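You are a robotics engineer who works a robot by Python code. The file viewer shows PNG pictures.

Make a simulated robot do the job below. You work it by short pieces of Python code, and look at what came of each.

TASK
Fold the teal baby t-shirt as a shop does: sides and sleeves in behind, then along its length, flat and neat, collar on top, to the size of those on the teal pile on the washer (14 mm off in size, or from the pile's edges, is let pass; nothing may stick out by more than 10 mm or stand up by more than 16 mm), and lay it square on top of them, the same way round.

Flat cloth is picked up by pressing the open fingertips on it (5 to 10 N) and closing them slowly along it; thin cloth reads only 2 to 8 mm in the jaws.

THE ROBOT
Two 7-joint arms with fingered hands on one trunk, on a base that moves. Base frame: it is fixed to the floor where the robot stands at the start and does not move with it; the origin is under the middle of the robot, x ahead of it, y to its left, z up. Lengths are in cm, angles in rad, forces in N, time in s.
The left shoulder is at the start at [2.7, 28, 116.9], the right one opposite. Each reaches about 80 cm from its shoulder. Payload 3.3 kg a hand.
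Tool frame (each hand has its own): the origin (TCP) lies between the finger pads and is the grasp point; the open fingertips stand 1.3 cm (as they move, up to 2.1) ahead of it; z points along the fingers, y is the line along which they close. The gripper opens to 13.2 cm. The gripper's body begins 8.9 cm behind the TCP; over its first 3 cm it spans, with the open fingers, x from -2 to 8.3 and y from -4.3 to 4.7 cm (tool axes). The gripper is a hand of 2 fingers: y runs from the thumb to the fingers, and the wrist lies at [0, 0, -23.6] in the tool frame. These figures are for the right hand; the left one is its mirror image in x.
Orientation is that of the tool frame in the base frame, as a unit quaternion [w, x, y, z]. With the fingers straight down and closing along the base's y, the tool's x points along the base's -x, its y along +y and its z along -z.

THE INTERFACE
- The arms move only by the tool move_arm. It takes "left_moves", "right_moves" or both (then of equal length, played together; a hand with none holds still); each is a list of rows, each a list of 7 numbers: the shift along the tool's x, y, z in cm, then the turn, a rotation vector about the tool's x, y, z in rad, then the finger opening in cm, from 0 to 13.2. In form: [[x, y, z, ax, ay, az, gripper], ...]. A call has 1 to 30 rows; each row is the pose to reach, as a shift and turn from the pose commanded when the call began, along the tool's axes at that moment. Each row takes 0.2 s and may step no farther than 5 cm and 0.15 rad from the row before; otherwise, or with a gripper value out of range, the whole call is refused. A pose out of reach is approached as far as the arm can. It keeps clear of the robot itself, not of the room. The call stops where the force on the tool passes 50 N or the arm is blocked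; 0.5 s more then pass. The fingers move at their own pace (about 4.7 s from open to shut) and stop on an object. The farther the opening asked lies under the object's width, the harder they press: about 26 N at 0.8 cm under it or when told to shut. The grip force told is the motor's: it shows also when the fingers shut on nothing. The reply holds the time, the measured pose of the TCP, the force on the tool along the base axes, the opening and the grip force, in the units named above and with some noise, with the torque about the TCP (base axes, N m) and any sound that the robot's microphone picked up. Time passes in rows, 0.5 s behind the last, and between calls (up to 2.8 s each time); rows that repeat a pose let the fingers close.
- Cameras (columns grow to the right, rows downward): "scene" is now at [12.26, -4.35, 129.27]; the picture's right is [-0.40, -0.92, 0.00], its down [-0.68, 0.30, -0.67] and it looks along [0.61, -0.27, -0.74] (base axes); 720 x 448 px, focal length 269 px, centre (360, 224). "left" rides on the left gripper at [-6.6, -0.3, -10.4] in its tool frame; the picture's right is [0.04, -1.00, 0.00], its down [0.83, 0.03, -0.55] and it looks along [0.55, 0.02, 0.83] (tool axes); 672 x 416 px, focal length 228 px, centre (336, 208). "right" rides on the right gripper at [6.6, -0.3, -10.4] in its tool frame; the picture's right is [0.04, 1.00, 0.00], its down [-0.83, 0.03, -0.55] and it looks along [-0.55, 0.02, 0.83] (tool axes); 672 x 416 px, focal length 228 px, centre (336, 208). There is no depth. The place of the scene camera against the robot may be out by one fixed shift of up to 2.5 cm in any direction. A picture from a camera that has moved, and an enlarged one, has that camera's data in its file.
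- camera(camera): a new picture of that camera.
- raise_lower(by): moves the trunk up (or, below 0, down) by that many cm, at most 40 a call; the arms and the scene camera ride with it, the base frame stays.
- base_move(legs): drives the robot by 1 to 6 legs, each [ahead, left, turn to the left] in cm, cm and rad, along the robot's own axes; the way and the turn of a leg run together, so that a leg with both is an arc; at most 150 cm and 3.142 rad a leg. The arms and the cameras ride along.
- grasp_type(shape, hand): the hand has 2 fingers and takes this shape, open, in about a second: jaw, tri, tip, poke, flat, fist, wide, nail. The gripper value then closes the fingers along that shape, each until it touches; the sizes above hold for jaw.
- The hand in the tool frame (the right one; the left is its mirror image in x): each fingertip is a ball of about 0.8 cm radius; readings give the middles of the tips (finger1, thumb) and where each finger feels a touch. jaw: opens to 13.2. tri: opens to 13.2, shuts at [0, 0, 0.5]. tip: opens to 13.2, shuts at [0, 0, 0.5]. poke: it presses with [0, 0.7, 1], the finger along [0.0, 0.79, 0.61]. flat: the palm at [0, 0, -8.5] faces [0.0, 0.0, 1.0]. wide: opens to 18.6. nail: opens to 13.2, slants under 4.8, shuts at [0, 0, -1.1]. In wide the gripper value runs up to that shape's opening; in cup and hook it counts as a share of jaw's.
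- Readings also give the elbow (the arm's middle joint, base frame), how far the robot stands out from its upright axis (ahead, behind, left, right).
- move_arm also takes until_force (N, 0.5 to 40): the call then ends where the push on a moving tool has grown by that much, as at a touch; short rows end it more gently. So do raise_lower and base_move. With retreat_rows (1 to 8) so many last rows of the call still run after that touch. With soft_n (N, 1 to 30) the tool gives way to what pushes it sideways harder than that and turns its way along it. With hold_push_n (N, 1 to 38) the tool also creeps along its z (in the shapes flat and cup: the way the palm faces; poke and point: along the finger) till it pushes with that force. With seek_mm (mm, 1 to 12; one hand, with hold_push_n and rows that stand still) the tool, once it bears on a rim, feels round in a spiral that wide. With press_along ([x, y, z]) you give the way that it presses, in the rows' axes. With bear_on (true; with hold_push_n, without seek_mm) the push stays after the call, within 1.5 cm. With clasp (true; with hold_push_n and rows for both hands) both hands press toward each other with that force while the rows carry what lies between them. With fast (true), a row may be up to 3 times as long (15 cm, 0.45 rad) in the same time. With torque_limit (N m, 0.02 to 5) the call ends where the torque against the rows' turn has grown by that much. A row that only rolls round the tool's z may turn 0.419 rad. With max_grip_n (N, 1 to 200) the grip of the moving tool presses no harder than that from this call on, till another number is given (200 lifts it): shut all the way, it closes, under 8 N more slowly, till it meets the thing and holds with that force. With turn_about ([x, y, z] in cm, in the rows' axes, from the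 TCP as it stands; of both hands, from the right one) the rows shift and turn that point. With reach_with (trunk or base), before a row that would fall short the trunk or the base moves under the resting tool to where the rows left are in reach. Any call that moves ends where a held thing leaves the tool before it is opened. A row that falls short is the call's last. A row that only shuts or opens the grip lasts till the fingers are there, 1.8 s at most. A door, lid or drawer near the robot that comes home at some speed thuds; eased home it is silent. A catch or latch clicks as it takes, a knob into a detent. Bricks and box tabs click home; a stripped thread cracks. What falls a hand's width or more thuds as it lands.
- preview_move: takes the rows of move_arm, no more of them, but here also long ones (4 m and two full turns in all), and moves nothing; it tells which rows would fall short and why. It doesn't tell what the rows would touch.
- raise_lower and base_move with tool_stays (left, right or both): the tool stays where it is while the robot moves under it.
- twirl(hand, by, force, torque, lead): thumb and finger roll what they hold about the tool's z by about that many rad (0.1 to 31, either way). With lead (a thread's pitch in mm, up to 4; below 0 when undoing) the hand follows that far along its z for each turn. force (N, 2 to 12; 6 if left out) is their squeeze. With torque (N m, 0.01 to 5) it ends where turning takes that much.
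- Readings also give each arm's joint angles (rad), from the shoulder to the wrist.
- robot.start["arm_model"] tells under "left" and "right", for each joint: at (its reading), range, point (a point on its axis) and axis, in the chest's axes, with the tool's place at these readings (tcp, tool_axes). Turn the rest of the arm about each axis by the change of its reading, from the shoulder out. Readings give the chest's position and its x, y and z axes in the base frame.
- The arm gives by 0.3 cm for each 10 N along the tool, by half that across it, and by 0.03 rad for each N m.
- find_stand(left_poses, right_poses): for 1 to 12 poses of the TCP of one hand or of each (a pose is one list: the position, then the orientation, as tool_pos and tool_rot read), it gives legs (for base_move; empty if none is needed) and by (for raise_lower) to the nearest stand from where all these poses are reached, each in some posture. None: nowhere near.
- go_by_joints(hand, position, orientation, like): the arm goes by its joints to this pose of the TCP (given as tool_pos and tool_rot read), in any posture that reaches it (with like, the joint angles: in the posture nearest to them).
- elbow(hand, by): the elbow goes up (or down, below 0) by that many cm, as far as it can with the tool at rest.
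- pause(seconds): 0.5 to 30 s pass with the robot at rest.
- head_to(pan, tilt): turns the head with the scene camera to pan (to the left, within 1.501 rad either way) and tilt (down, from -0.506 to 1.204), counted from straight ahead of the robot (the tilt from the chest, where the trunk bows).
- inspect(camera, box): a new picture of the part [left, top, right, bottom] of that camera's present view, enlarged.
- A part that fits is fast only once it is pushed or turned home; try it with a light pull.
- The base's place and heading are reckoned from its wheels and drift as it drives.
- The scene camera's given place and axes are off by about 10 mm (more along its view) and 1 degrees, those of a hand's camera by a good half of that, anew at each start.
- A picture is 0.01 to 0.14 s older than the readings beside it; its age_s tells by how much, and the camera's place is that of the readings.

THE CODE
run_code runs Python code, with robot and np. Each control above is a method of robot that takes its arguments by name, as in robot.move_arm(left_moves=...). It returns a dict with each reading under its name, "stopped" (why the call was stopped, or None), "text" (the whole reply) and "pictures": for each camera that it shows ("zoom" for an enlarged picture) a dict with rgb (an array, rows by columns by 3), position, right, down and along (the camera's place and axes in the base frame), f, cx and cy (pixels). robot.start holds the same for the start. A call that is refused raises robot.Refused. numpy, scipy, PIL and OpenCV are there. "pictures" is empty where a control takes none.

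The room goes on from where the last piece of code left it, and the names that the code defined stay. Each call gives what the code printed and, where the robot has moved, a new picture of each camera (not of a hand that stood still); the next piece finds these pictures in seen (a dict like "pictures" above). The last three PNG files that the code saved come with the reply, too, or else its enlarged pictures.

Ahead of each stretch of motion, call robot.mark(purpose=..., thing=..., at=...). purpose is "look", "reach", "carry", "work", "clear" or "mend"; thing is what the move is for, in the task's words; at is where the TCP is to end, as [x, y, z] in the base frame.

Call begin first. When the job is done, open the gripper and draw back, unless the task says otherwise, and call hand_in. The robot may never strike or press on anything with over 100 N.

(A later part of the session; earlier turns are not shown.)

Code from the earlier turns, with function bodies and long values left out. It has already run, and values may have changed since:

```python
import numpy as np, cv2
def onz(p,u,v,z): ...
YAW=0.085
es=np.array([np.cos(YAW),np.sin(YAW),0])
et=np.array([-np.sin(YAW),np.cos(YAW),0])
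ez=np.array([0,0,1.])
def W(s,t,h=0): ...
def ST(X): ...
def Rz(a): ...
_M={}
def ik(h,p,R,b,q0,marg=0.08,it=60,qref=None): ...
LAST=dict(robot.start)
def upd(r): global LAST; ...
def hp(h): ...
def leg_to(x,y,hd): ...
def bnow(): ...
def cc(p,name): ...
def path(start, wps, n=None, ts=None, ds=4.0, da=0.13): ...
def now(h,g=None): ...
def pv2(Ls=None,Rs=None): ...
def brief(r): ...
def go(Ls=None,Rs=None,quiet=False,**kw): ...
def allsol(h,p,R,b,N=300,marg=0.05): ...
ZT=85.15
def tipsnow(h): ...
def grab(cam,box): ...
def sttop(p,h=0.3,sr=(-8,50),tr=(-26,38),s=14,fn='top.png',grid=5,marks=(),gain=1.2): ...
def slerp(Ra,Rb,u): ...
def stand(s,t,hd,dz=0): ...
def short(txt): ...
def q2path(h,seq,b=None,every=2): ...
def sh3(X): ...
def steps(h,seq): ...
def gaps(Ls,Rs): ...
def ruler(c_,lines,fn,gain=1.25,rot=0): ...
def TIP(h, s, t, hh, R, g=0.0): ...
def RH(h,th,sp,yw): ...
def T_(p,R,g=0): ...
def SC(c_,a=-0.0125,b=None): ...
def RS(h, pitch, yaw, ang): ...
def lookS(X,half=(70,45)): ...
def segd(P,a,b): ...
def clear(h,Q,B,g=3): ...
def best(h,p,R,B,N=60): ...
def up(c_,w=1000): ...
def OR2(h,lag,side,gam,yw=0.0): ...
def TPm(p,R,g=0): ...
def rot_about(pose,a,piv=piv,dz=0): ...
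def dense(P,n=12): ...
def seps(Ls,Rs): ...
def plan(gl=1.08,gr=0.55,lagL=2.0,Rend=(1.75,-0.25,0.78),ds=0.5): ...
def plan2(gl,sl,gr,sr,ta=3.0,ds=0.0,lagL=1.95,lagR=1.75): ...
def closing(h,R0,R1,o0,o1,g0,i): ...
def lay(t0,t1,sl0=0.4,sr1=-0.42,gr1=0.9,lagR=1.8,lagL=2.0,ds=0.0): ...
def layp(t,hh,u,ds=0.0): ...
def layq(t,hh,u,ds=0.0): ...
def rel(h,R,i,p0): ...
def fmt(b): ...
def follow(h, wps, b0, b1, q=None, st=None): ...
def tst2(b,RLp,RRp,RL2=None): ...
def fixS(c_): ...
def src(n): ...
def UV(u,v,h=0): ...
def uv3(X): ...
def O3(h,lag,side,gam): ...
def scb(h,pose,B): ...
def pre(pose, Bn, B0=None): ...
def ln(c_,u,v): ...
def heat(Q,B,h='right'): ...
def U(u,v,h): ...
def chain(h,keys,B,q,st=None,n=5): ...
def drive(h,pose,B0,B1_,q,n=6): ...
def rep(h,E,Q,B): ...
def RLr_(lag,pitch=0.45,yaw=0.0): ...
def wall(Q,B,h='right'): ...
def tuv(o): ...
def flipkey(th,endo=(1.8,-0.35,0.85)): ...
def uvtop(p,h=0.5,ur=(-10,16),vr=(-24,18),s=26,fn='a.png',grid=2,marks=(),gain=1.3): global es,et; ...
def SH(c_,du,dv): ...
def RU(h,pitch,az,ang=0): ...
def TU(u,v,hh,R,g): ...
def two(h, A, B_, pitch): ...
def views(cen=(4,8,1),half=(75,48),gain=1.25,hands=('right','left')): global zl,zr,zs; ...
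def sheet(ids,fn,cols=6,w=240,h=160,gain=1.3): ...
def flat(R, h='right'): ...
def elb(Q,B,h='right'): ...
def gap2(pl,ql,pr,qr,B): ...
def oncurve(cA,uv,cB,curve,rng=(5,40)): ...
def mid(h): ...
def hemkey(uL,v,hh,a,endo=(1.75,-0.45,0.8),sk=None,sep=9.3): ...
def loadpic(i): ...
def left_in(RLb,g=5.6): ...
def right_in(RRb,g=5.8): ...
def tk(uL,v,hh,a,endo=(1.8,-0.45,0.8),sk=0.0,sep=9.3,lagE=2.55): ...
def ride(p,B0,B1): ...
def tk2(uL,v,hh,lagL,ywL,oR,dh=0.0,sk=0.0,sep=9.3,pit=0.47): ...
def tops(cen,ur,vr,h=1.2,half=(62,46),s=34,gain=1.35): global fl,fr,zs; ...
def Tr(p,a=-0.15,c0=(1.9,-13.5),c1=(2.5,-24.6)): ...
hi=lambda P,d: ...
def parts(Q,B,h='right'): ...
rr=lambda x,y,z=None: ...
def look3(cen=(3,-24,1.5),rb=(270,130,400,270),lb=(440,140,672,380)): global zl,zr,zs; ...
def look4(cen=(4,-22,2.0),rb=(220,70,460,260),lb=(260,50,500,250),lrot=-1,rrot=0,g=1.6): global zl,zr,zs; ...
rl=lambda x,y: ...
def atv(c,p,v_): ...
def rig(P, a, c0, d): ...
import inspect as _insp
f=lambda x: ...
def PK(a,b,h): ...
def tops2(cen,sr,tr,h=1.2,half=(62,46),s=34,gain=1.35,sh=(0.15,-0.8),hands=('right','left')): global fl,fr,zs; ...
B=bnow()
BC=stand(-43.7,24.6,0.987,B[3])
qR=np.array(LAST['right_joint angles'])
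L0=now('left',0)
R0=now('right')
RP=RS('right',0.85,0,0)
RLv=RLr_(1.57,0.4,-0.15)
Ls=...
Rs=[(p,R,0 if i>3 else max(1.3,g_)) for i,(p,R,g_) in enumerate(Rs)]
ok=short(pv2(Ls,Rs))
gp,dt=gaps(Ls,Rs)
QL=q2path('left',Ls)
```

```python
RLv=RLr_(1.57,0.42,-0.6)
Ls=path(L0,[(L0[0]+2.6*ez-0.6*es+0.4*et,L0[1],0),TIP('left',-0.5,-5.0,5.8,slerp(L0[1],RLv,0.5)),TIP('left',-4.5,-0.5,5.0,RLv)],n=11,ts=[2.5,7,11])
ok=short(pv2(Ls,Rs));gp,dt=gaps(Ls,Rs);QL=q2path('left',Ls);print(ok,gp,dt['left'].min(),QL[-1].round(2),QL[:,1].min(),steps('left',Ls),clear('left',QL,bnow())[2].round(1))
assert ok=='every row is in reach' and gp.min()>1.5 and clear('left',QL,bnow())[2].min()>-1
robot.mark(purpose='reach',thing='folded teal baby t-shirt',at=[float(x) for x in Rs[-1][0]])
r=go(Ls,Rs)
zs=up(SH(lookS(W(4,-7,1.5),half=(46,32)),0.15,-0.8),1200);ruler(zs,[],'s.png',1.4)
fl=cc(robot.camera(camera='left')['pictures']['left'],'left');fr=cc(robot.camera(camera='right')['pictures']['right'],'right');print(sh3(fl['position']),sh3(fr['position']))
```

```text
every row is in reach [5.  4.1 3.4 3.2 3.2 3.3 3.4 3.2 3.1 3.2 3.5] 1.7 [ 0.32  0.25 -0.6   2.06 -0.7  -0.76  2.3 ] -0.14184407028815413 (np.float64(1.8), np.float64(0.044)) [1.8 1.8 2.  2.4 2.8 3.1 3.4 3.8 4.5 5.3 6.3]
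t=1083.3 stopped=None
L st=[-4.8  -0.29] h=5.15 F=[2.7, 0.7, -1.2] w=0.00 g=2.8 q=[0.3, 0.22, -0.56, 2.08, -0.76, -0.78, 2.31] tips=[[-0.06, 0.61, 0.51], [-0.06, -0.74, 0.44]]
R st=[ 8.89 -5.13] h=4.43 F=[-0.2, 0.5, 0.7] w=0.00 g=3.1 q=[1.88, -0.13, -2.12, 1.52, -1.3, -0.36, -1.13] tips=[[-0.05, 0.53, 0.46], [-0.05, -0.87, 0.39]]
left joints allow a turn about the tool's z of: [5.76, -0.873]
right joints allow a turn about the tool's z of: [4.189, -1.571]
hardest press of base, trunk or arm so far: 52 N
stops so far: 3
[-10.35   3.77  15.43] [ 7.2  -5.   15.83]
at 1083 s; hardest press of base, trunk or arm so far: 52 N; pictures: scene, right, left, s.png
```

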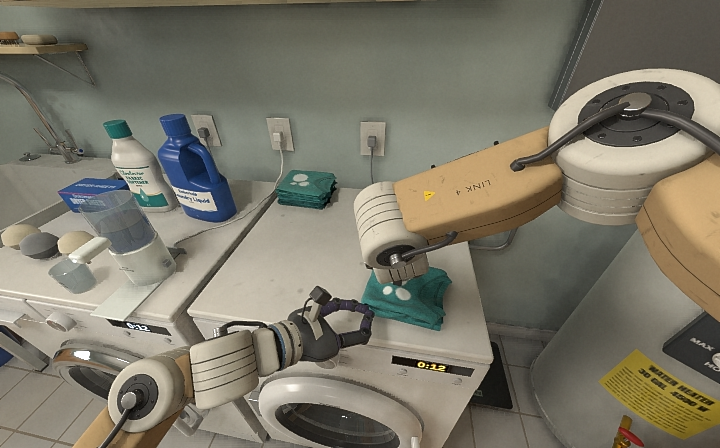

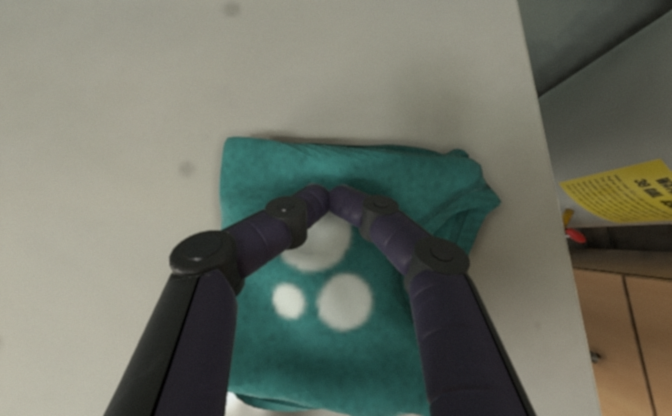

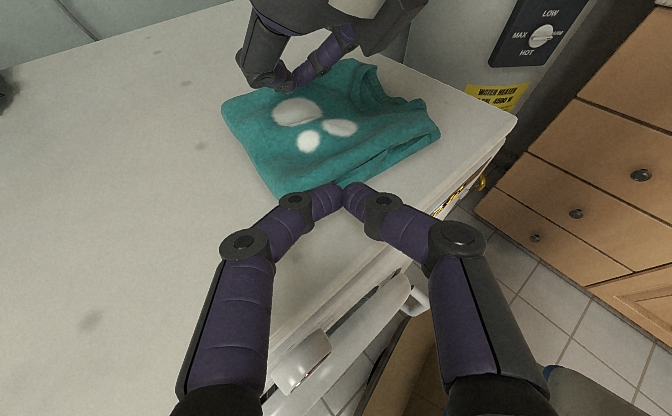

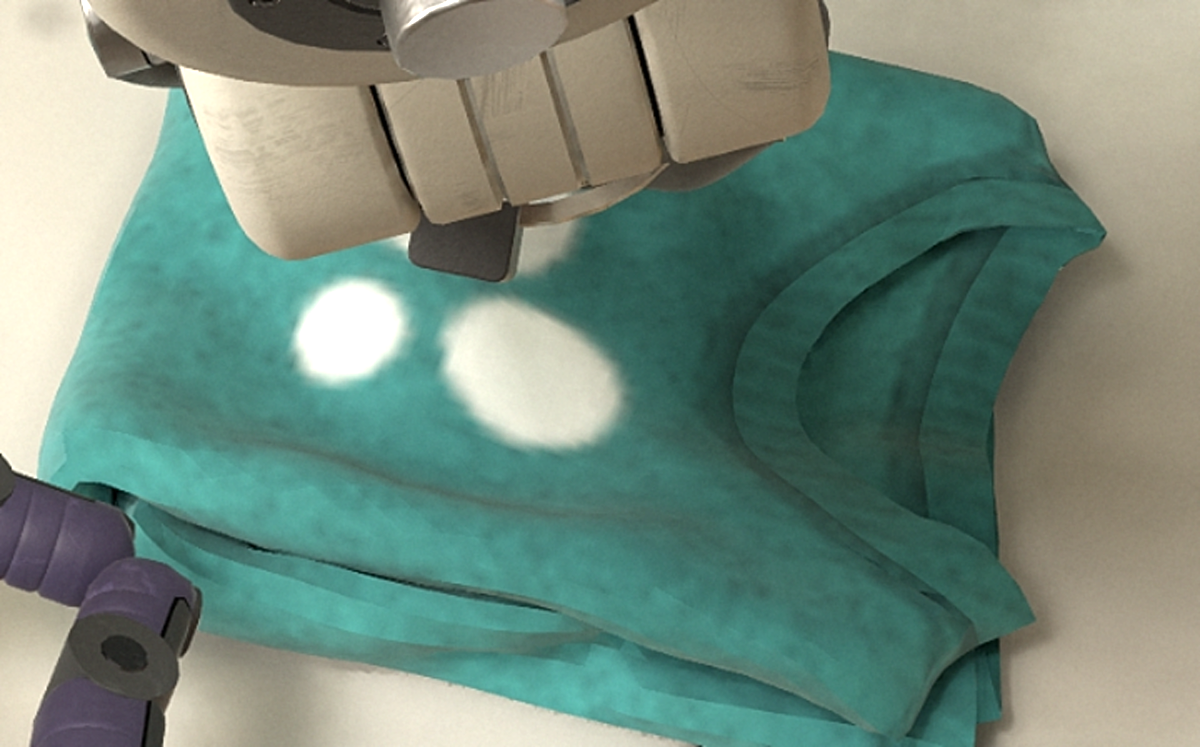

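```python
zl=grab('left',[210,50,450,215]);zr=grab('right',[200,120,520,416]);zs0=lookS(W(4,-7,1.5),half=(54,42))
ruler(up(zl,1300),[],'l.png',1.5);print(zl['rgb'].shape,zr['rgb'].shape,zs0['rgb'].shape)
def rect(c,h,sr,tr,s=20): return np.array(sttop(c,h=h,sr=sr,tr=tr,s=s,fn=None,grid=0,gain=1.0)).astype('f4')
def sweep(cA,cB,sr,tr,hs=np.arange(0,4.6,0.1),s=20,win=14):
    C=[]
    for h in hs:
        o=[]
        for c in (cA,cB):
            a=np.log(rect(c,h,sr,tr,s)[...,1]+5);a=cv2.GaussianBlur(a,(0,0),1.5)-cv2.GaussianBlur(a,(0,0),8);o.append(np.clip(a,-0.04,0.04))
        G=lambda x:cv2.GaussianBlur(x,(0,0),win)
        C.append(G(o[0]*o[1])/np.sqrt(G(o[0]**2)*G(o[1]**2)+1e-12))
    C=np.array(C);return hs[C.argmax(0)],C.max(0)
def table(Hm,Cm,sr,tr,s=20,thr=0.3,st=1.5):
    ts=np.arange(tr[1]-1,tr[0],-st);print('      '+' '.join('%5.1f'%t for t in ts))
    for s_ in np.arange(sr[1]-1,sr[0],-1.0):
        print('%5.1f '%s_+' '.join(('%5.1f'%Hm[int((sr[1]-s_)*s),int((tr[1]-t)*s)] if Cm[int((sr[1]-s_)*s),int((tr[1]-t)*s)]>thr else '    .') for t in ts))
sr=(-4,15);tr=(-17,4)
zs=SH(zs0,0.15,-0.8)
Hm,Cm=sweep(zl,zs,sr,tr);table(Hm,Cm,sr,tr)
Hm,Cm=sweep(zl,zr,sr,tr);table(Hm,Cm,sr,tr)
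```

```text
(416, 672, 3) (416, 672, 3) (448, 720, 3)
        3.0   1.5   0.0  -1.5  -3.0  -4.5  -6.0  -7.5  -9.0 -10.5 -12.0 -13.5 -15.0 -16.5
 14.0   1.1   0.4   2.5   1.0   0.7     .   4.3   1.6     .   3.3     .     .     .     .
 13.0   2.0   2.7   2.6   1.2   1.1     .     .     .     .   3.5     .   0.3   2.3     .
 12.0   2.8     .     .     .   1.7     .   0.1   0.0     .     .   0.9   0.7   2.0   1.8
 11.0   3.5     .     .   4.2   0.0   0.0   0.1   0.0     .     .   0.9   0.8   2.0   1.8
 10.0   4.5     .     .     .     .   0.5   0.4     .   2.5     .   0.8   0.7   0.4   0.4
  9.0   0.0   0.0     .     .     .   2.1   1.9     .   3.2   0.7   0.7   0.7   0.5   0.4
  8.0   0.0   0.0     .     .   1.9   2.2   1.0   1.0   3.6   0.7   0.6   0.8   0.4   0.4
  7.0   0.0   0.0     .     .   2.6   3.7     .   1.2   3.7   0.8   0.7   0.7   0.2   0.3
  6.0   0.0   0.0     .   3.0   3.9   3.7     .   1.4   1.2   0.9   0.7   3.2     .   0.8
  5.0   0.0   0.4     .   0.7   0.7     .   1.8   1.5   1.2   2.4   3.3   3.3   4.5   4.4
  4.0   0.0     .   2.0   1.0   1.2   1.9   1.9   1.4   1.3   2.3   3.3   0.0   1.2   1.7
  3.0   0.0     .   2.2   1.3   1.3   2.0   2.0   1.3   2.6   2.4   3.2   0.0   3.9   1.9
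  2.0   0.1     .   2.1   1.5   1.5   2.1   2.1   1.2   0.6   2.3   2.3     .   4.1   1.9
  1.0   1.4     .   2.4   0.5   0.0   0.0   2.2   1.6   2.8   2.5   2.5   4.1   0.8   0.8
  0.0   2.8     .   2.9   1.8   3.0   2.7   2.2   1.9   2.9   1.0   1.0   0.6   0.5   0.5
 -1.0   3.9   4.0   3.8   3.2   4.0   3.7   0.2   2.9   2.8   2.8   0.0   1.3   0.4   0.4
 -2.0   4.5   4.5   4.5   4.5   4.5   4.5   4.5   0.0   3.5   0.0   0.0   0.0   1.2   0.5
 -3.0     .     .   4.5   4.4     .     .   0.8   0.3   0.5   0.9   0.5   1.5   1.1   0.6
        3.0   1.5   0.0  -1.5  -3.0  -4.5  -6.0  -7.5  -9.0 -10.5 -12.0 -13.5 -15.0 -16.5
 14.0   1.3   2.3   2.4   2.2     .   0.2   0.0   4.5   4.2   2.2   2.8   0.6     .     .
 13.0   1.7   2.4   2.5   2.3     .     .   0.0   3.3   4.1   1.4   3.1     .   2.2     .
 12.0   1.8   2.5   2.5   2.3   2.9     .     .     .     .   1.5   3.1   2.4   2.3     .
 11.0   1.8   2.4   2.4   2.4   2.6     .   4.5     .   2.2   2.3   2.4   2.3   2.2   1.9
 10.0   1.7   2.3   2.4   3.4   2.8     .   4.5     .   2.2   2.2   2.1   2.2   2.1   2.0
  9.0   1.5     .   2.5   2.5   3.0     .     .     .   2.0   1.9   1.9   2.0   2.2   2.0
  8.0     .     .     .     .     .     .   1.9     .     .     .   1.6   1.9   2.3   2.0
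  7.0   4.5     .     .     .   0.0   2.4   2.0   1.8     .     .     .   3.0   2.7   0.0
  6.0   4.5   4.3   4.2     .   0.0   2.4   2.1   1.8     .     .   4.5   3.5   1.2   3.7
  5.0   4.5   0.4   4.5   2.3   2.6   2.5   2.0   1.8   1.8     .     .   1.3   1.4   4.5
  4.0   1.0     .     .   1.9   2.6   2.6   2.0   1.8   1.8   3.2     .   1.4   1.5   1.5
  3.0   1.2     .     .   1.9   2.1   2.5   2.2   1.9     .   3.2   2.7   4.5   1.8   1.8
  2.0   1.5     .     .   1.9   2.2   2.4   2.2   2.1   2.4     .     .   4.4   1.9   1.8
  1.0   1.9     .   4.5     .   2.7   3.4   3.3   4.4   0.3     .     .     .   4.0   3.9
  0.0   2.4   3.6     .   3.0   3.0   3.2   3.2   3.2     .     .     .     .   4.0   2.6
 -1.0   3.4   3.6   3.3   3.1   3.2   3.2   3.2   3.0   2.8   2.7     .     .   1.6   4.5
 -2.0   2.8   2.4   3.3   3.1   2.3   2.2   0.9   0.6   2.9   2.7   0.7   0.7   1.3   4.5
 -3.0   2.8   2.2   1.5     .   2.3     .   0.5   0.9   0.8   0.7   0.8   0.6   1.1   3.6
at 1083 s; hardest press of base, trunk or arm so far: 52 N; pictures: l.png
```

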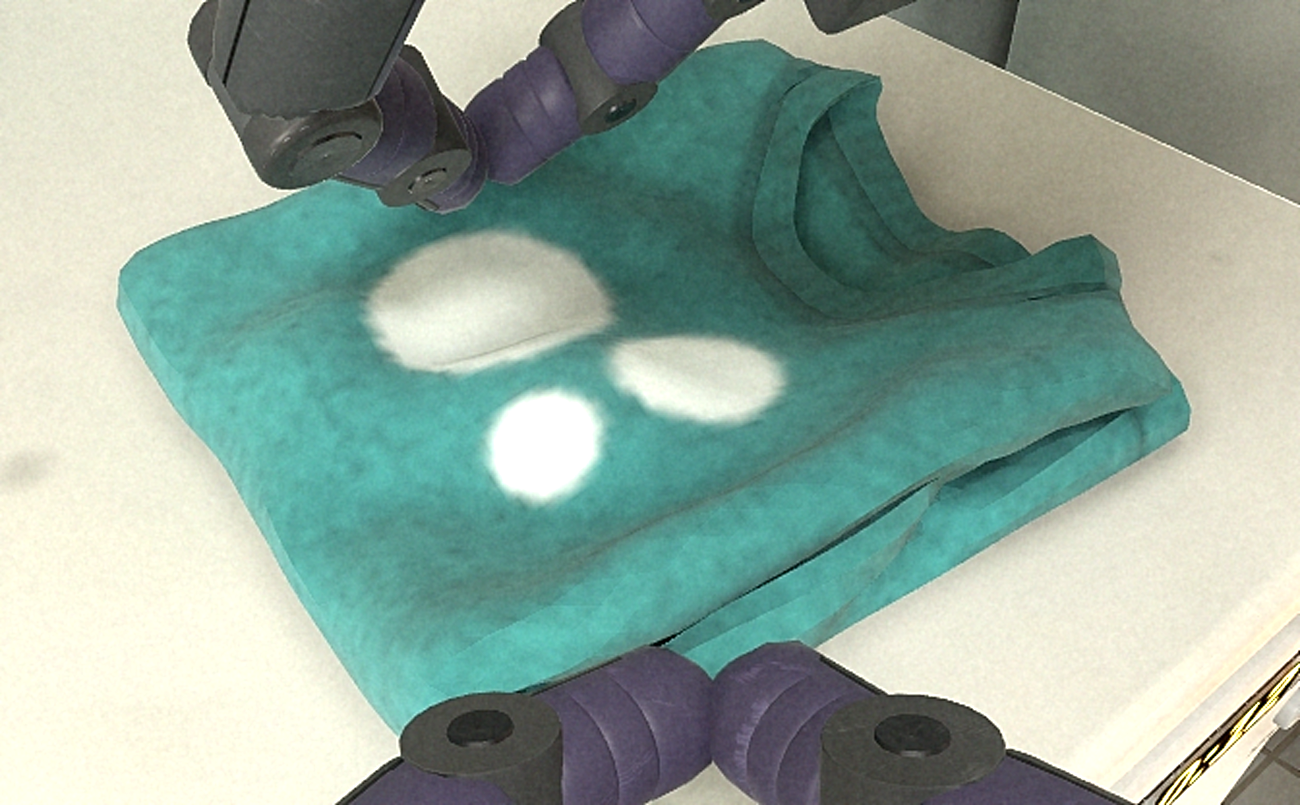

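```python
B=bnow();BC=stand(-43.7,24.6,0.987,B[3]);L0=now('left',0);R0=now('right',0)
RP2=RS('right',0.75,0,0)
Rs=path(R0,[TIP('right',9.2,-5.1,1.6,RP)],n=4)
n=12;Rs+=[TIP('right',9.2+13.5*f((i+1)/n),-5.1+2.0*f((i+1)/n),1.6,RP) for i in range(n)]
hd=B[2];pk=np.array([B[0],B[1],0])+Rz(hd)@np.array([42,20,99.]);Rk_=Rz(hd-YAW)@RS('left',0.42,-0.1,0)
Ls=path(L0,[(L0[0]+4*ez+5*et-1.5*es,slerp(L0[1],Rk_,0.25),0),(pk,Rk_,0)],n=16,ts=[5,16])
ok=short(pv2(Ls,Rs));gp,dt=gaps(Ls,Rs);QL=q2path('left',Ls);QR=q2path('right',Rs);print(YAW,ok,gp.min(),dt['left'].min(),QL[-1].round(2),QL[:,1].min(),steps('left',Ls),clear('left',QL,B)[2].min(),QR[-1].round(2),sh3(pk))
E,Q=drive('right',Rs[-1],B,BC,QR[-1],n=8);print(E.round(2),Q.round(2))
for a in (0.25,0.5,0.75,1): b=tuple(np.array(B)+(np.array(BC)-np.array(B))*a);print(sh3(ride(Ls[-1],B,b)[0]),[np.round(x,1) for x in clear('left',QL[-1:],b)],[np.round(x,1) for x in clear('right',Q[int(a*8)-1][None],b)])
```

```text
0.085 [('left', '12, 13, 14, 15, 16', '(1 is at the shoulder)')] 3.4 5.0 [ 0.76  0.76 -1.05  2.49 -0.26 -1.59  2.98] 0.19448636921088025 (np.float64(1.95), np.float64(0.057)) 3.9860760194082765 [ 1.64 -0.26 -2.36  0.61 -0.93 -0.06 -1.74] [-11.19  21.54  13.85]
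[0.01 0.   0.   0.   0.01 0.01 0.   0.  ] [[ 1.77  0.07 -2.29  1.14 -0.96 -0.29 -1.59]
 [ 1.84  0.32 -2.31  1.46 -0.97 -0.43 -1.5 ]
 [ 1.92  0.56 -2.38  1.71 -0.97 -0.54 -1.48]
 [ 2.01  0.82 -2.48  1.9  -0.94 -0.64 -1.54]
 [ 2.09  1.19 -2.48  2.04 -0.97 -0.75 -1.74]
 [ 2.28  1.68 -2.46  2.11 -1.07 -0.83 -2.11]
 [ 2.32  2.15 -2.17  2.12 -1.2  -0.82 -2.53]
 [ 2.23  2.43 -1.91  2.08 -1.16 -0.71 -2.84]]
[-16.02  34.81  13.85] [array([10.2]), array([19.]), array([6.1])] [array([43.5]), array([6.6]), array([11.4])]
[-21.39  47.34  13.85] [array([4.1]), array([22.3]), array([6.1])] [array([43.5]), array([6.6]), array([16.1])]
[-27.21  59.08  13.85] [array([9.3]), array([26.2]), array([6.1])] [array([43.5]), array([6.6]), array([18.9])]
[-33.35  69.95  13.85] [array([20.1]), array([30.6]), array([6.1])] [array([43.5]), array([6.6]), array([14.9])]
at 1083 s; hardest press of base, trunk or arm so far: 52 N; pictures: scene
```

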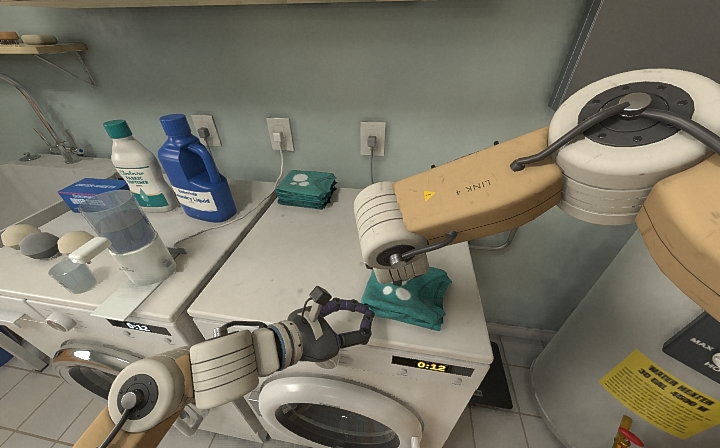

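```python
BM=stand(-43.9,12,0.987,B[3])
pk=np.array([B[0],B[1],0])+Rz(hd)@np.array([34,3,91.]);Rk_=L0[1]
Ls=path(L0,[(pk,Rk_,0)],n=8);Ls+=[Ls[-1]]*8
n=12;Rs=path(R0,[TIP('right',9.2,-5.1,1.6,RP)],n=4)+[TIP('right',9.2+11.5*f((i+1)/n),-5.1+1.0*f((i+1)/n),1.6,RP) for i in range(n)]
ok=short(pv2(Ls,Rs));gp,dt=gaps(Ls,Rs);QL=q2path('left',Ls);QR=q2path('right',Rs);print(ok,gp.min(),dt['left'].min(),QL[-1].round(2),QL[:,1].min(),steps('left',Ls),clear('left',QL,B)[2].min(),QR[-1].round(2),sh3(pk))
E,Q=drive('right',Rs[-1],B,BM,QR[-1],n=8);print(E.round(2),Q[[3,7]].round(2))
for a in (0.25,0.5,0.75,1): b=tuple(np.array(B)+(np.array(BM)-np.array(B))*a);print(sh3(ride(Ls[-1],B,b)[0]),[np.round(x,1) for x in clear('left',QL[-1:],b)],[np.round(x,1) for x in clear('right',Q[int(a*8)-1][None],b)])
print([np.round(x,1) for x in clear('left',QL[-1:],BC)])
```

```text
every row is in reach 3.8 4.1 [ 0.11  0.44 -0.48  2.39 -0.81 -0.75  2.44] 0.2418826280433794 (np.float64(1.11), np.float64(0.0)) 4.573065752215612 [ 1.71 -0.17 -2.3   0.88 -0.97 -0.18 -1.62] [-13.07   2.85   5.85]
[0.   0.03 0.02 0.02 0.   0.   0.01 0.01] [[ 1.95  0.62 -2.41  1.87 -1.06 -0.6  -1.32]
 [ 2.24  1.94 -2.27  2.28 -1.37 -0.92 -1.97]]
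[-15.3   12.89   5.85] [array([25.]), array([15.4]), array([4.6])] [array([44.]), array([6.6]), array([10.5])]
[-18.1   22.56   5.85] [array([22.]), array([18.3]), array([4.6])] [array([43.6]), array([6.6]), array([14.4])]
[-21.42  31.8    5.85] [array([16.9]), array([21.6]), array([4.6])] [array([44.1]), array([6.6]), array([17.9])]
[-25.17  40.54   5.85] [array([14.7]), array([25.2]), array([4.6])] [array([44.2]), array([6.6]), array([18.2])]
[array([13.2]), array([25.]), array([4.6])]
at 1083 s; hardest press of base, trunk or arm so far: 52 N; pictures: scene
```

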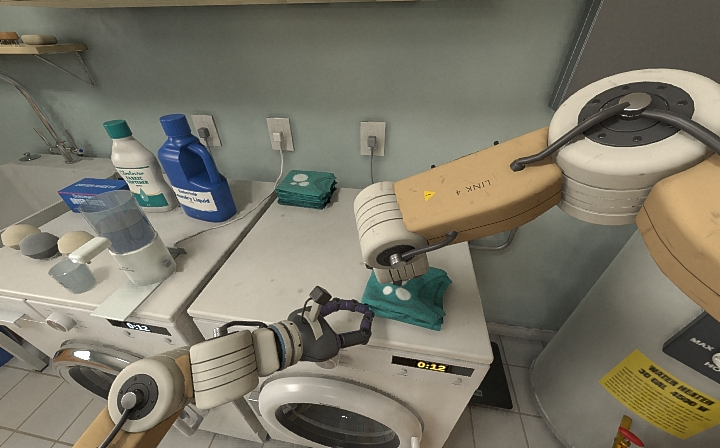

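```python
robot.mark(purpose='carry',thing='folded teal baby t-shirt (slide it toward the pile)',at=[float(x) for x in Rs[-1][0]])
r=go(Ls,Rs);print([sh3(t) for t in tipsnow('right')])
tops2((17,-5,1.5),(6,30),(-18,8),h=2.2,hands=('right',))
```

```text
t=1087.2 stopped=None
L st=[-13.09   2.82] h=5.85 F=[2.7, 0.4, -1.2] w=0.00 g=3.0 q=[0.12, 0.45, -0.49, 2.4, -0.8, -0.76, 2.46] tips=[[-0.06, 0.61, 0.51], [-0.06, -0.74, 0.44]]
R st=[20.51 -4.15] h=2.09 F=[-0.4, 0.1, 1.7] w=0.00 g=18.8 q=[1.68, -0.14, -2.17, 0.86, -1.03, -0.27, -1.71] tips=[[0.09, 0.53, 0.52], [-0.06, -0.67, 0.5]]
left joints allow a turn about the tool's z of: [5.411, -0.524]
right joints allow a turn about the tool's z of: [6.283, -1.571]
hardest press of base, trunk or arm so far: 52 N
stops so far: 3
[array([20.92, -4.68,  1.76]), array([20.8 , -3.48,  1.68])]
camR [18.74 -3.99 13.48]
at 1087 s; hardest press of base, trunk or arm so far: 52 N; pictures: scene, right, left, s.png, r.png
```

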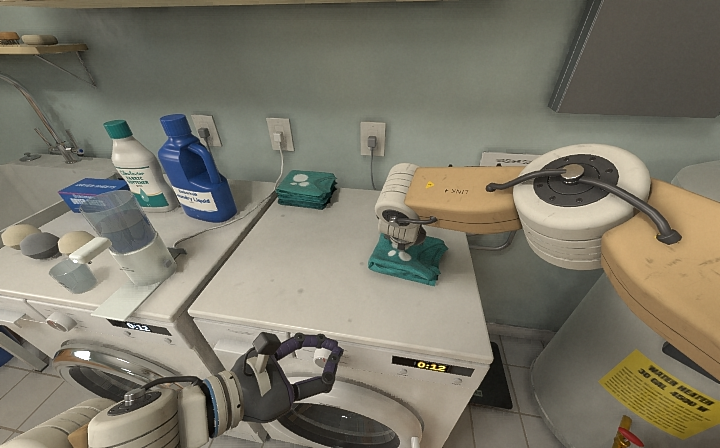

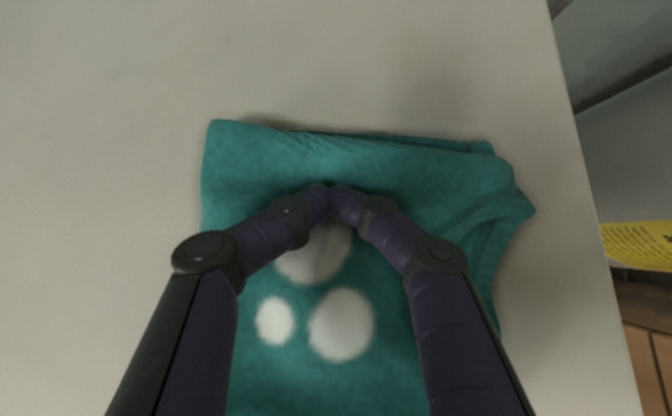

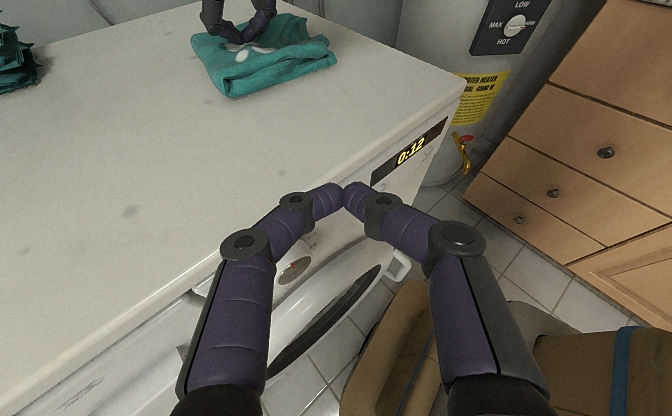

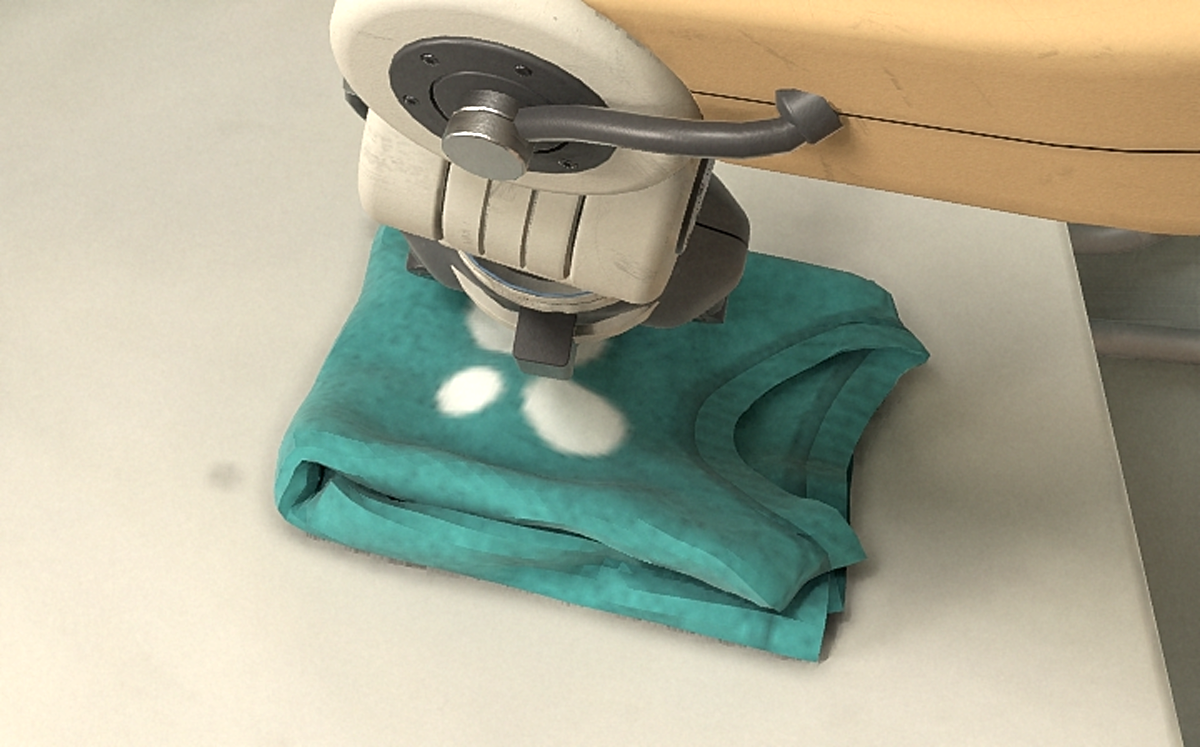

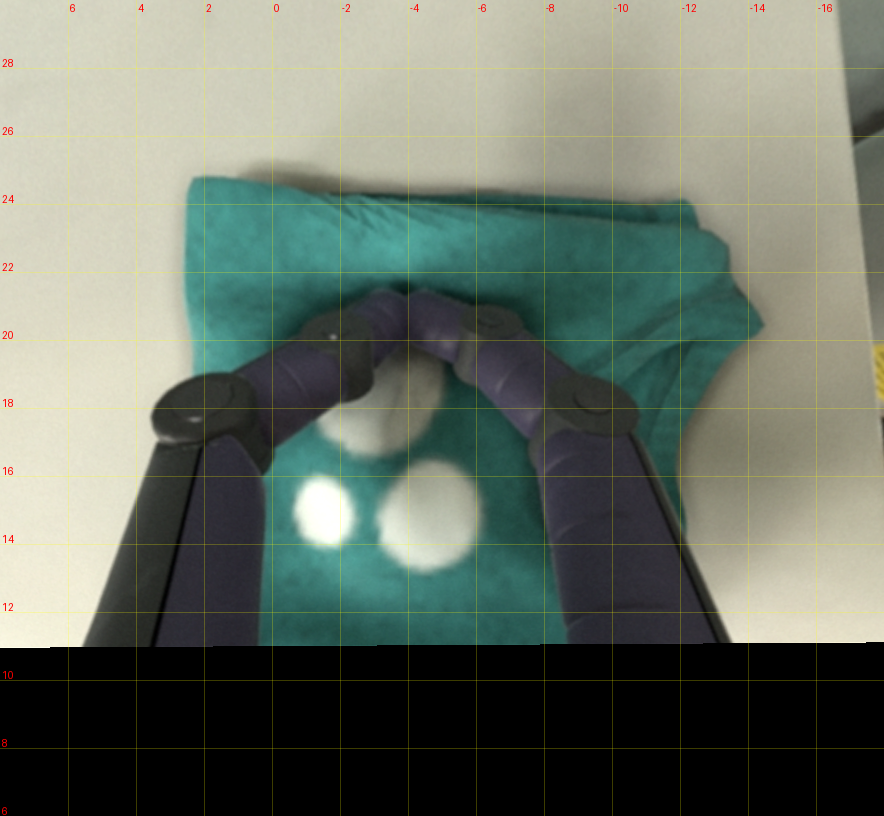

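```python
B=bnow()
def legs_to(B0,B1,n):
    out=[]
    for i in range(n):
        a=np.array(B0[:3])+(np.array(B1[:3])-np.array(B0[:3]))*i/n;b=np.array(B0[:3])+(np.array(B1[:3])-np.array(B0[:3]))*(i+1)/n;th=b[2]-a[2]
        d=Rz(-(a[2]+th/2))@np.array([*(b-a)[:2],0])/np.sinc(th/2/np.pi);out.append([float(d[0]),float(d[1]),float(th)])
    return out
BM=stand(-44.3,12,0.987,B[3]);lg=legs_to(B,BM,2);print(lg)
robot.mark(purpose='carry',thing='folded teal baby t-shirt (bring the pile in reach)',at=[float(x) for x in hp('right')[0]])
r=upd(robot.base_move(legs=lg,tool_stays='right'));brief(r);B=bnow();print(B,ST(np.array([*B[:2],0])),[sh3(t) for t in tipsnow('right')])
r=upd(robot.head_to(pan=-0.85,tilt=0.55))
```

```text
[[5.327405125534309, 10.415490031336867, 0.28099999999999997], [8.006844774963053, 8.529602260017384, 0.28100000000000014]]
t=1092.9 stopped=None
L st=[-25.39  40.31] h=5.92 F=[1.6, 1.8, -1.3] w=0.00 g=3.1 q=[0.13, 0.45, -0.49, 2.4, -0.81, -0.75, 2.48] tips=[[-0.06, 0.61, 0.51], [-0.06, -0.74, 0.44]]
R st=[20.48 -4.23] h=2.07 F=[-0.3, 0.2, 1.5] w=0.00 g=18.0 q=[2.24, 1.92, -2.26, 2.28, -1.39, -0.91, -1.94] tips=[[0.09, 0.53, 0.52], [-0.06, -0.67, 0.5]]
hardest press of base, trunk or arm so far: 52 N
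stops so far: 3
(0.54, -8.72, 0.982, 0.269999999999996) [-43.9181244   12.13736684] [array([20.9 , -4.76,  1.74]), array([20.77, -3.56,  1.66])]
at 1094 s; hardest press of base, trunk or arm so far: 52 N; pictures: scene, left
```

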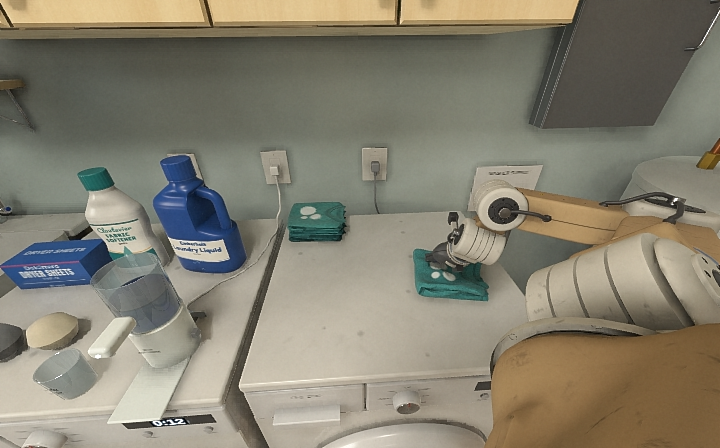

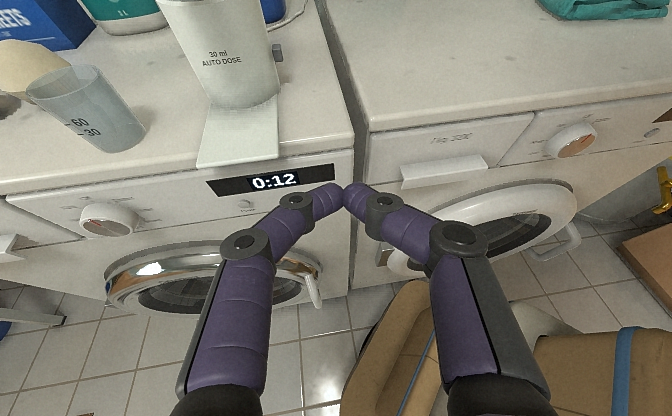

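```python
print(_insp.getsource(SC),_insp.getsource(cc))
zp=lookS(W(39,28,3),half=(45,30));ruler(up(zp,1300),[[W(31.7,36.5,0),W(31.7,20.5,0)],[W(31.7,36.5,5.5),W(31.7,20.5,5.5),W(46.4,20.5,5.5),W(46.4,36.5,5.5),W(31.7,36.5,5.5)]],'a.png',1.5)
zs=lookS(W(17,-5,1.5),half=(54,36));ruler(up(zs,1300),[[t] for t in tipsnow('right')],'s.png',1.4);print(sh3(zs['position']))
fr=cc(robot.camera(camera='right')['pictures']['right'],'right');sttop(fr,h=2.2,sr=(6,30),tr=(-18,8),s=34,fn='r.png',grid=2)
```

```text
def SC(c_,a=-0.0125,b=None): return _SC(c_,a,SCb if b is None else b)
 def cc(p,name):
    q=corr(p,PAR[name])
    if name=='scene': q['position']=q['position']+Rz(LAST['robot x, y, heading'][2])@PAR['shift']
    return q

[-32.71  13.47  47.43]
at 1094 s; hardest press of base, trunk or arm so far: 52 N; pictures: a.png, s.png, r.png
```

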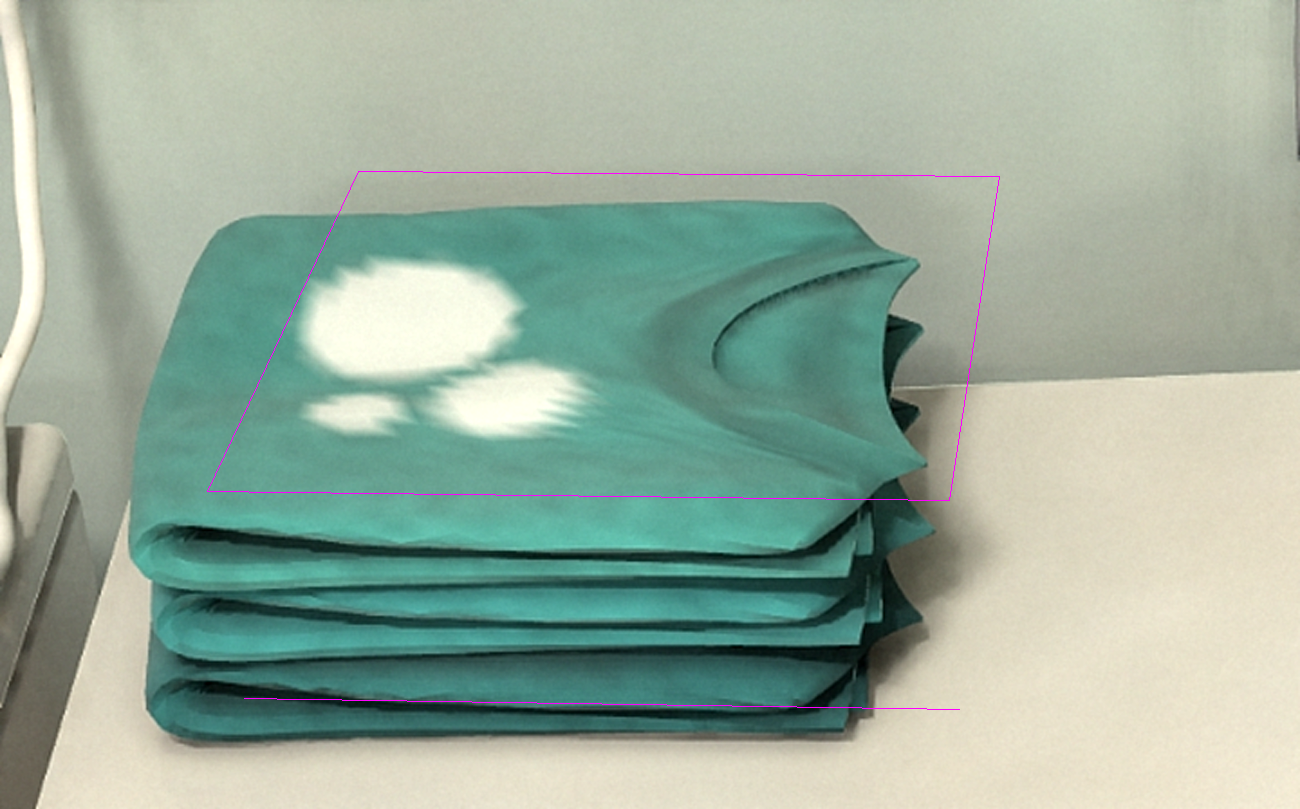

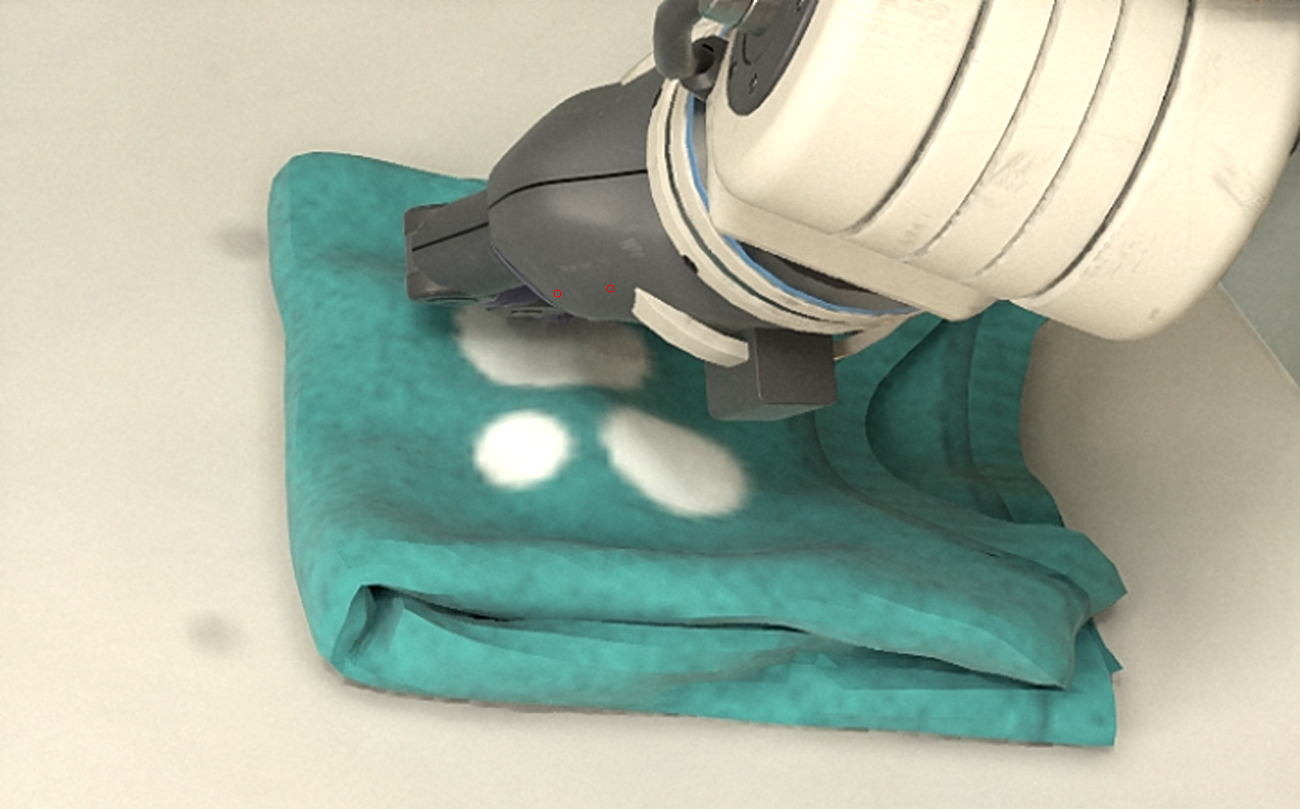

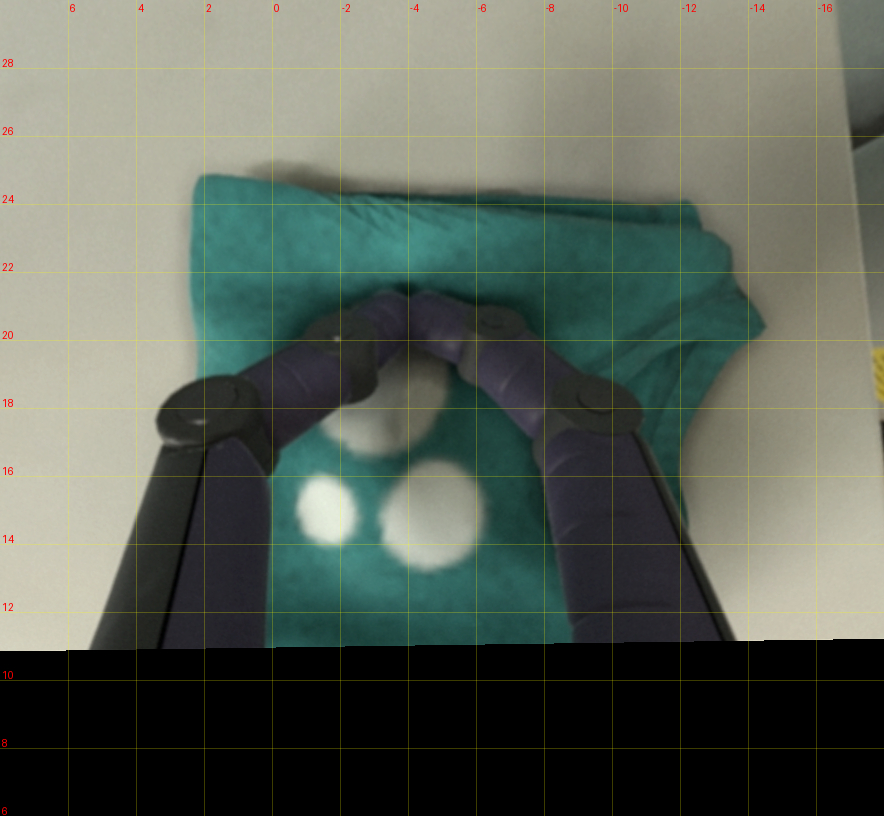

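```python
S_=up(zs,1300);P_=up(zp,1300)
print('small paw',[sh3(onz(S_,521,450,ZT+h_)) for h_ in (1.9,2.1,2.3)])
print('near hem',sh3(onz(S_,1114,743,ZT+0.1)),sh3(onz(S_,700,714,ZT+0.1)),sh3(onz(S_,420,699,ZT+0.1)),sh3(onz(S_,345,679,ZT+0.3)))
for nm,uv,h_ in [('botN fold',(180,738),0.05),('botN mid',(500,733),0.05),('botN hem',(843,730),0.05),('neckN',(927,464),5.3),('neckF',(920,264),5.3),('shN',(795,550),4.9),('shF',(830,204),5.3),('foldF',(240,218),5.5),('foldN',(130,545),4.6),('foldmid',(160,370),5.0),('hemN top',(850,575),3.9)]:
    print(nm,sh3(onz(P_,*uv,ZT+h_)))
print('back edge',sh3(onz(P_,900,386,ZT)),sh3(onz(P_,1295,370,ZT)),'left edge',sh3(onz(P_,128,505,ZT)),sh3(onz(P_,37,805,ZT)))
```

```text
small paw [array([15.37, -1.71,  1.9 ]), array([15.15, -1.64,  2.1 ]), array([14.94, -1.57,  2.3 ])]
near hem [  9.33 -12.42   0.1 ] [ 9.81 -4.46  0.1 ] [10.01  1.06  0.1 ] [10.31  2.54  0.3 ]
botN fold [30.12 37.53  0.05]
botN mid [30.49 30.51  0.05]
botN hem [30.79 22.97  0.05]
neckN [33.45 21.14  5.3 ]
neckF [42.3  22.09  5.3 ]
shN [30.62 23.71  4.9 ]
shF [45.26 24.57  5.3 ]
foldF [43.91 38.85  5.5 ]
foldN [30.92 38.12  4.6 ]
foldmid [37.54 39.18  5.  ]
hemN top [31.18 22.65  3.9 ]
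back edge [45.43 23.11  0.  ] [46.43 13.12  0.  ] left edge [39.49 41.29  0.  ] [27.72 40.01  0.  ]
at 1094 s; hardest press of base, trunk or arm so far: 52 N; pictures: none, as the robot has not moved
```

```python
def rigs(P,a,c0,d):
    C=W(*c0,0);Rr=Rz(a);return (C+Rr@(P[0]-C)+d[0]*es+d[1]*et,Rr@P[1],P[2])
R0=now('right',0);R0=(R0[0]-0.05*ez,R0[1],0);A0=np.array([17.67,2.95]);A1=np.array([38.3,13.8]);n=18;d_=A1-A0-[0,9.0]
Rs=[rigs(R0,0.10*f((i+1)/n),A0,d_*f((i+1)/n)) for i in range(n)]
ok=short(pv2(None,Rs));QR=q2path('right',Rs);print(ok,QR[[5,11,17]].round(2),steps('right',Rs),sh3(Rs[-1][0]));assert ok=='every row is in reach'
robot.mark(purpose='carry',thing='folded teal baby t-shirt (slide it up to the pile)',at=[float(x) for x in Rs[-1][0]+9*et])
r=go(None,Rs)
assert -1<r['right_ft_force'][2]<8
x0,y0,h0=LAST['robot x, y, heading'];d2=9.0*et
r=upd(robot.base_move(legs=[leg_to(x0+d2[0],y0+d2[1],h0)]));brief(r);B=bnow();print(B,ST(np.array([*B[:2],0])),[sh3(t) for t in tipsnow('right')])
zs=lookS(W(38,17,2),half=(84,56));ruler(up(zs,1400),[[t] for t in tipsnow('right')],'s.png',1.4);print(sh3(zs['position']))
fr=cc(robot.camera(camera='right')['pictures']['right'],'right');sttop(fr,h=2.2,sr=(28,52),tr=(-8,26),s=34,fn='r.png',grid=2,gain=1.5);print(sh3(fr['position']))
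```

```text
every row is in reach [[ 2.31  1.91 -2.32  2.04 -1.13 -0.84 -2.31]
 [ 2.32  1.61 -2.55  1.57 -0.74 -0.51 -2.51]
 [ 2.07  1.36 -2.55  1.25 -0.55 -0.23 -2.45]] (np.float64(1.78), np.float64(0.008)) [41.83 -2.07  2.01]
t=1098.9 stopped=None
L st=[-25.38  40.31] h=5.91 F=[1.5, 1.9, -1.2] w=0.00 g=3.0 q=[0.13, 0.46, -0.49, 2.4, -0.81, -0.75, 2.47] tips=[[-0.06, 0.61, 0.51], [-0.06, -0.74, 0.44]]
R st=[41.7  -1.98] h=2.04 F=[-0.2, -0.2, 1.6] w=0.00 g=18.0 q=[1.89, 1.41, -2.24, 1.25, -0.62, -0.28, -2.53] tips=[[0.09, 0.53, 0.52], [-0.06, -0.67, 0.5]]
right joints allow a turn about the tool's z of: [5.585, -0.524]
hardest press of base, trunk or arm so far: 52 N
stops so far: 3
t=1100.4 stopped=None
L st=[-25.46  49.51] h=5.89 F=[2.0, 1.9, -1.3] w=0.00 g=2.4 q=[0.13, 0.46, -0.49, 2.4, -0.81, -0.75, 2.47] tips=[[-0.06, 0.61, 0.51], [-0.06, -0.74, 0.44]]
R st=[41.66  7.25] h=2.08 F=[-0.3, -0.2, 1.4] w=0.00 g=17.9 q=[1.89, 1.41, -2.24, 1.25, -0.63, -0.28, -2.53] tips=[[0.09, 0.53, 0.52], [-0.06, -0.67, 0.5]]
hardest press of base, trunk or arm so far: 52 N
stops so far: 3
(-0.79, 0.26, 0.983, 0.28000000000000114) [-44.48094148  21.19786004] [array([42.12,  6.77,  1.75]), array([41.87,  7.95,  1.66])]
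[-32.66  22.7   47.44]
[39.85  7.23 13.5 ]
at 1100 s; hardest press of base, trunk or arm so far: 52 N; pictures: scene, right, left, s.png, r.png
```

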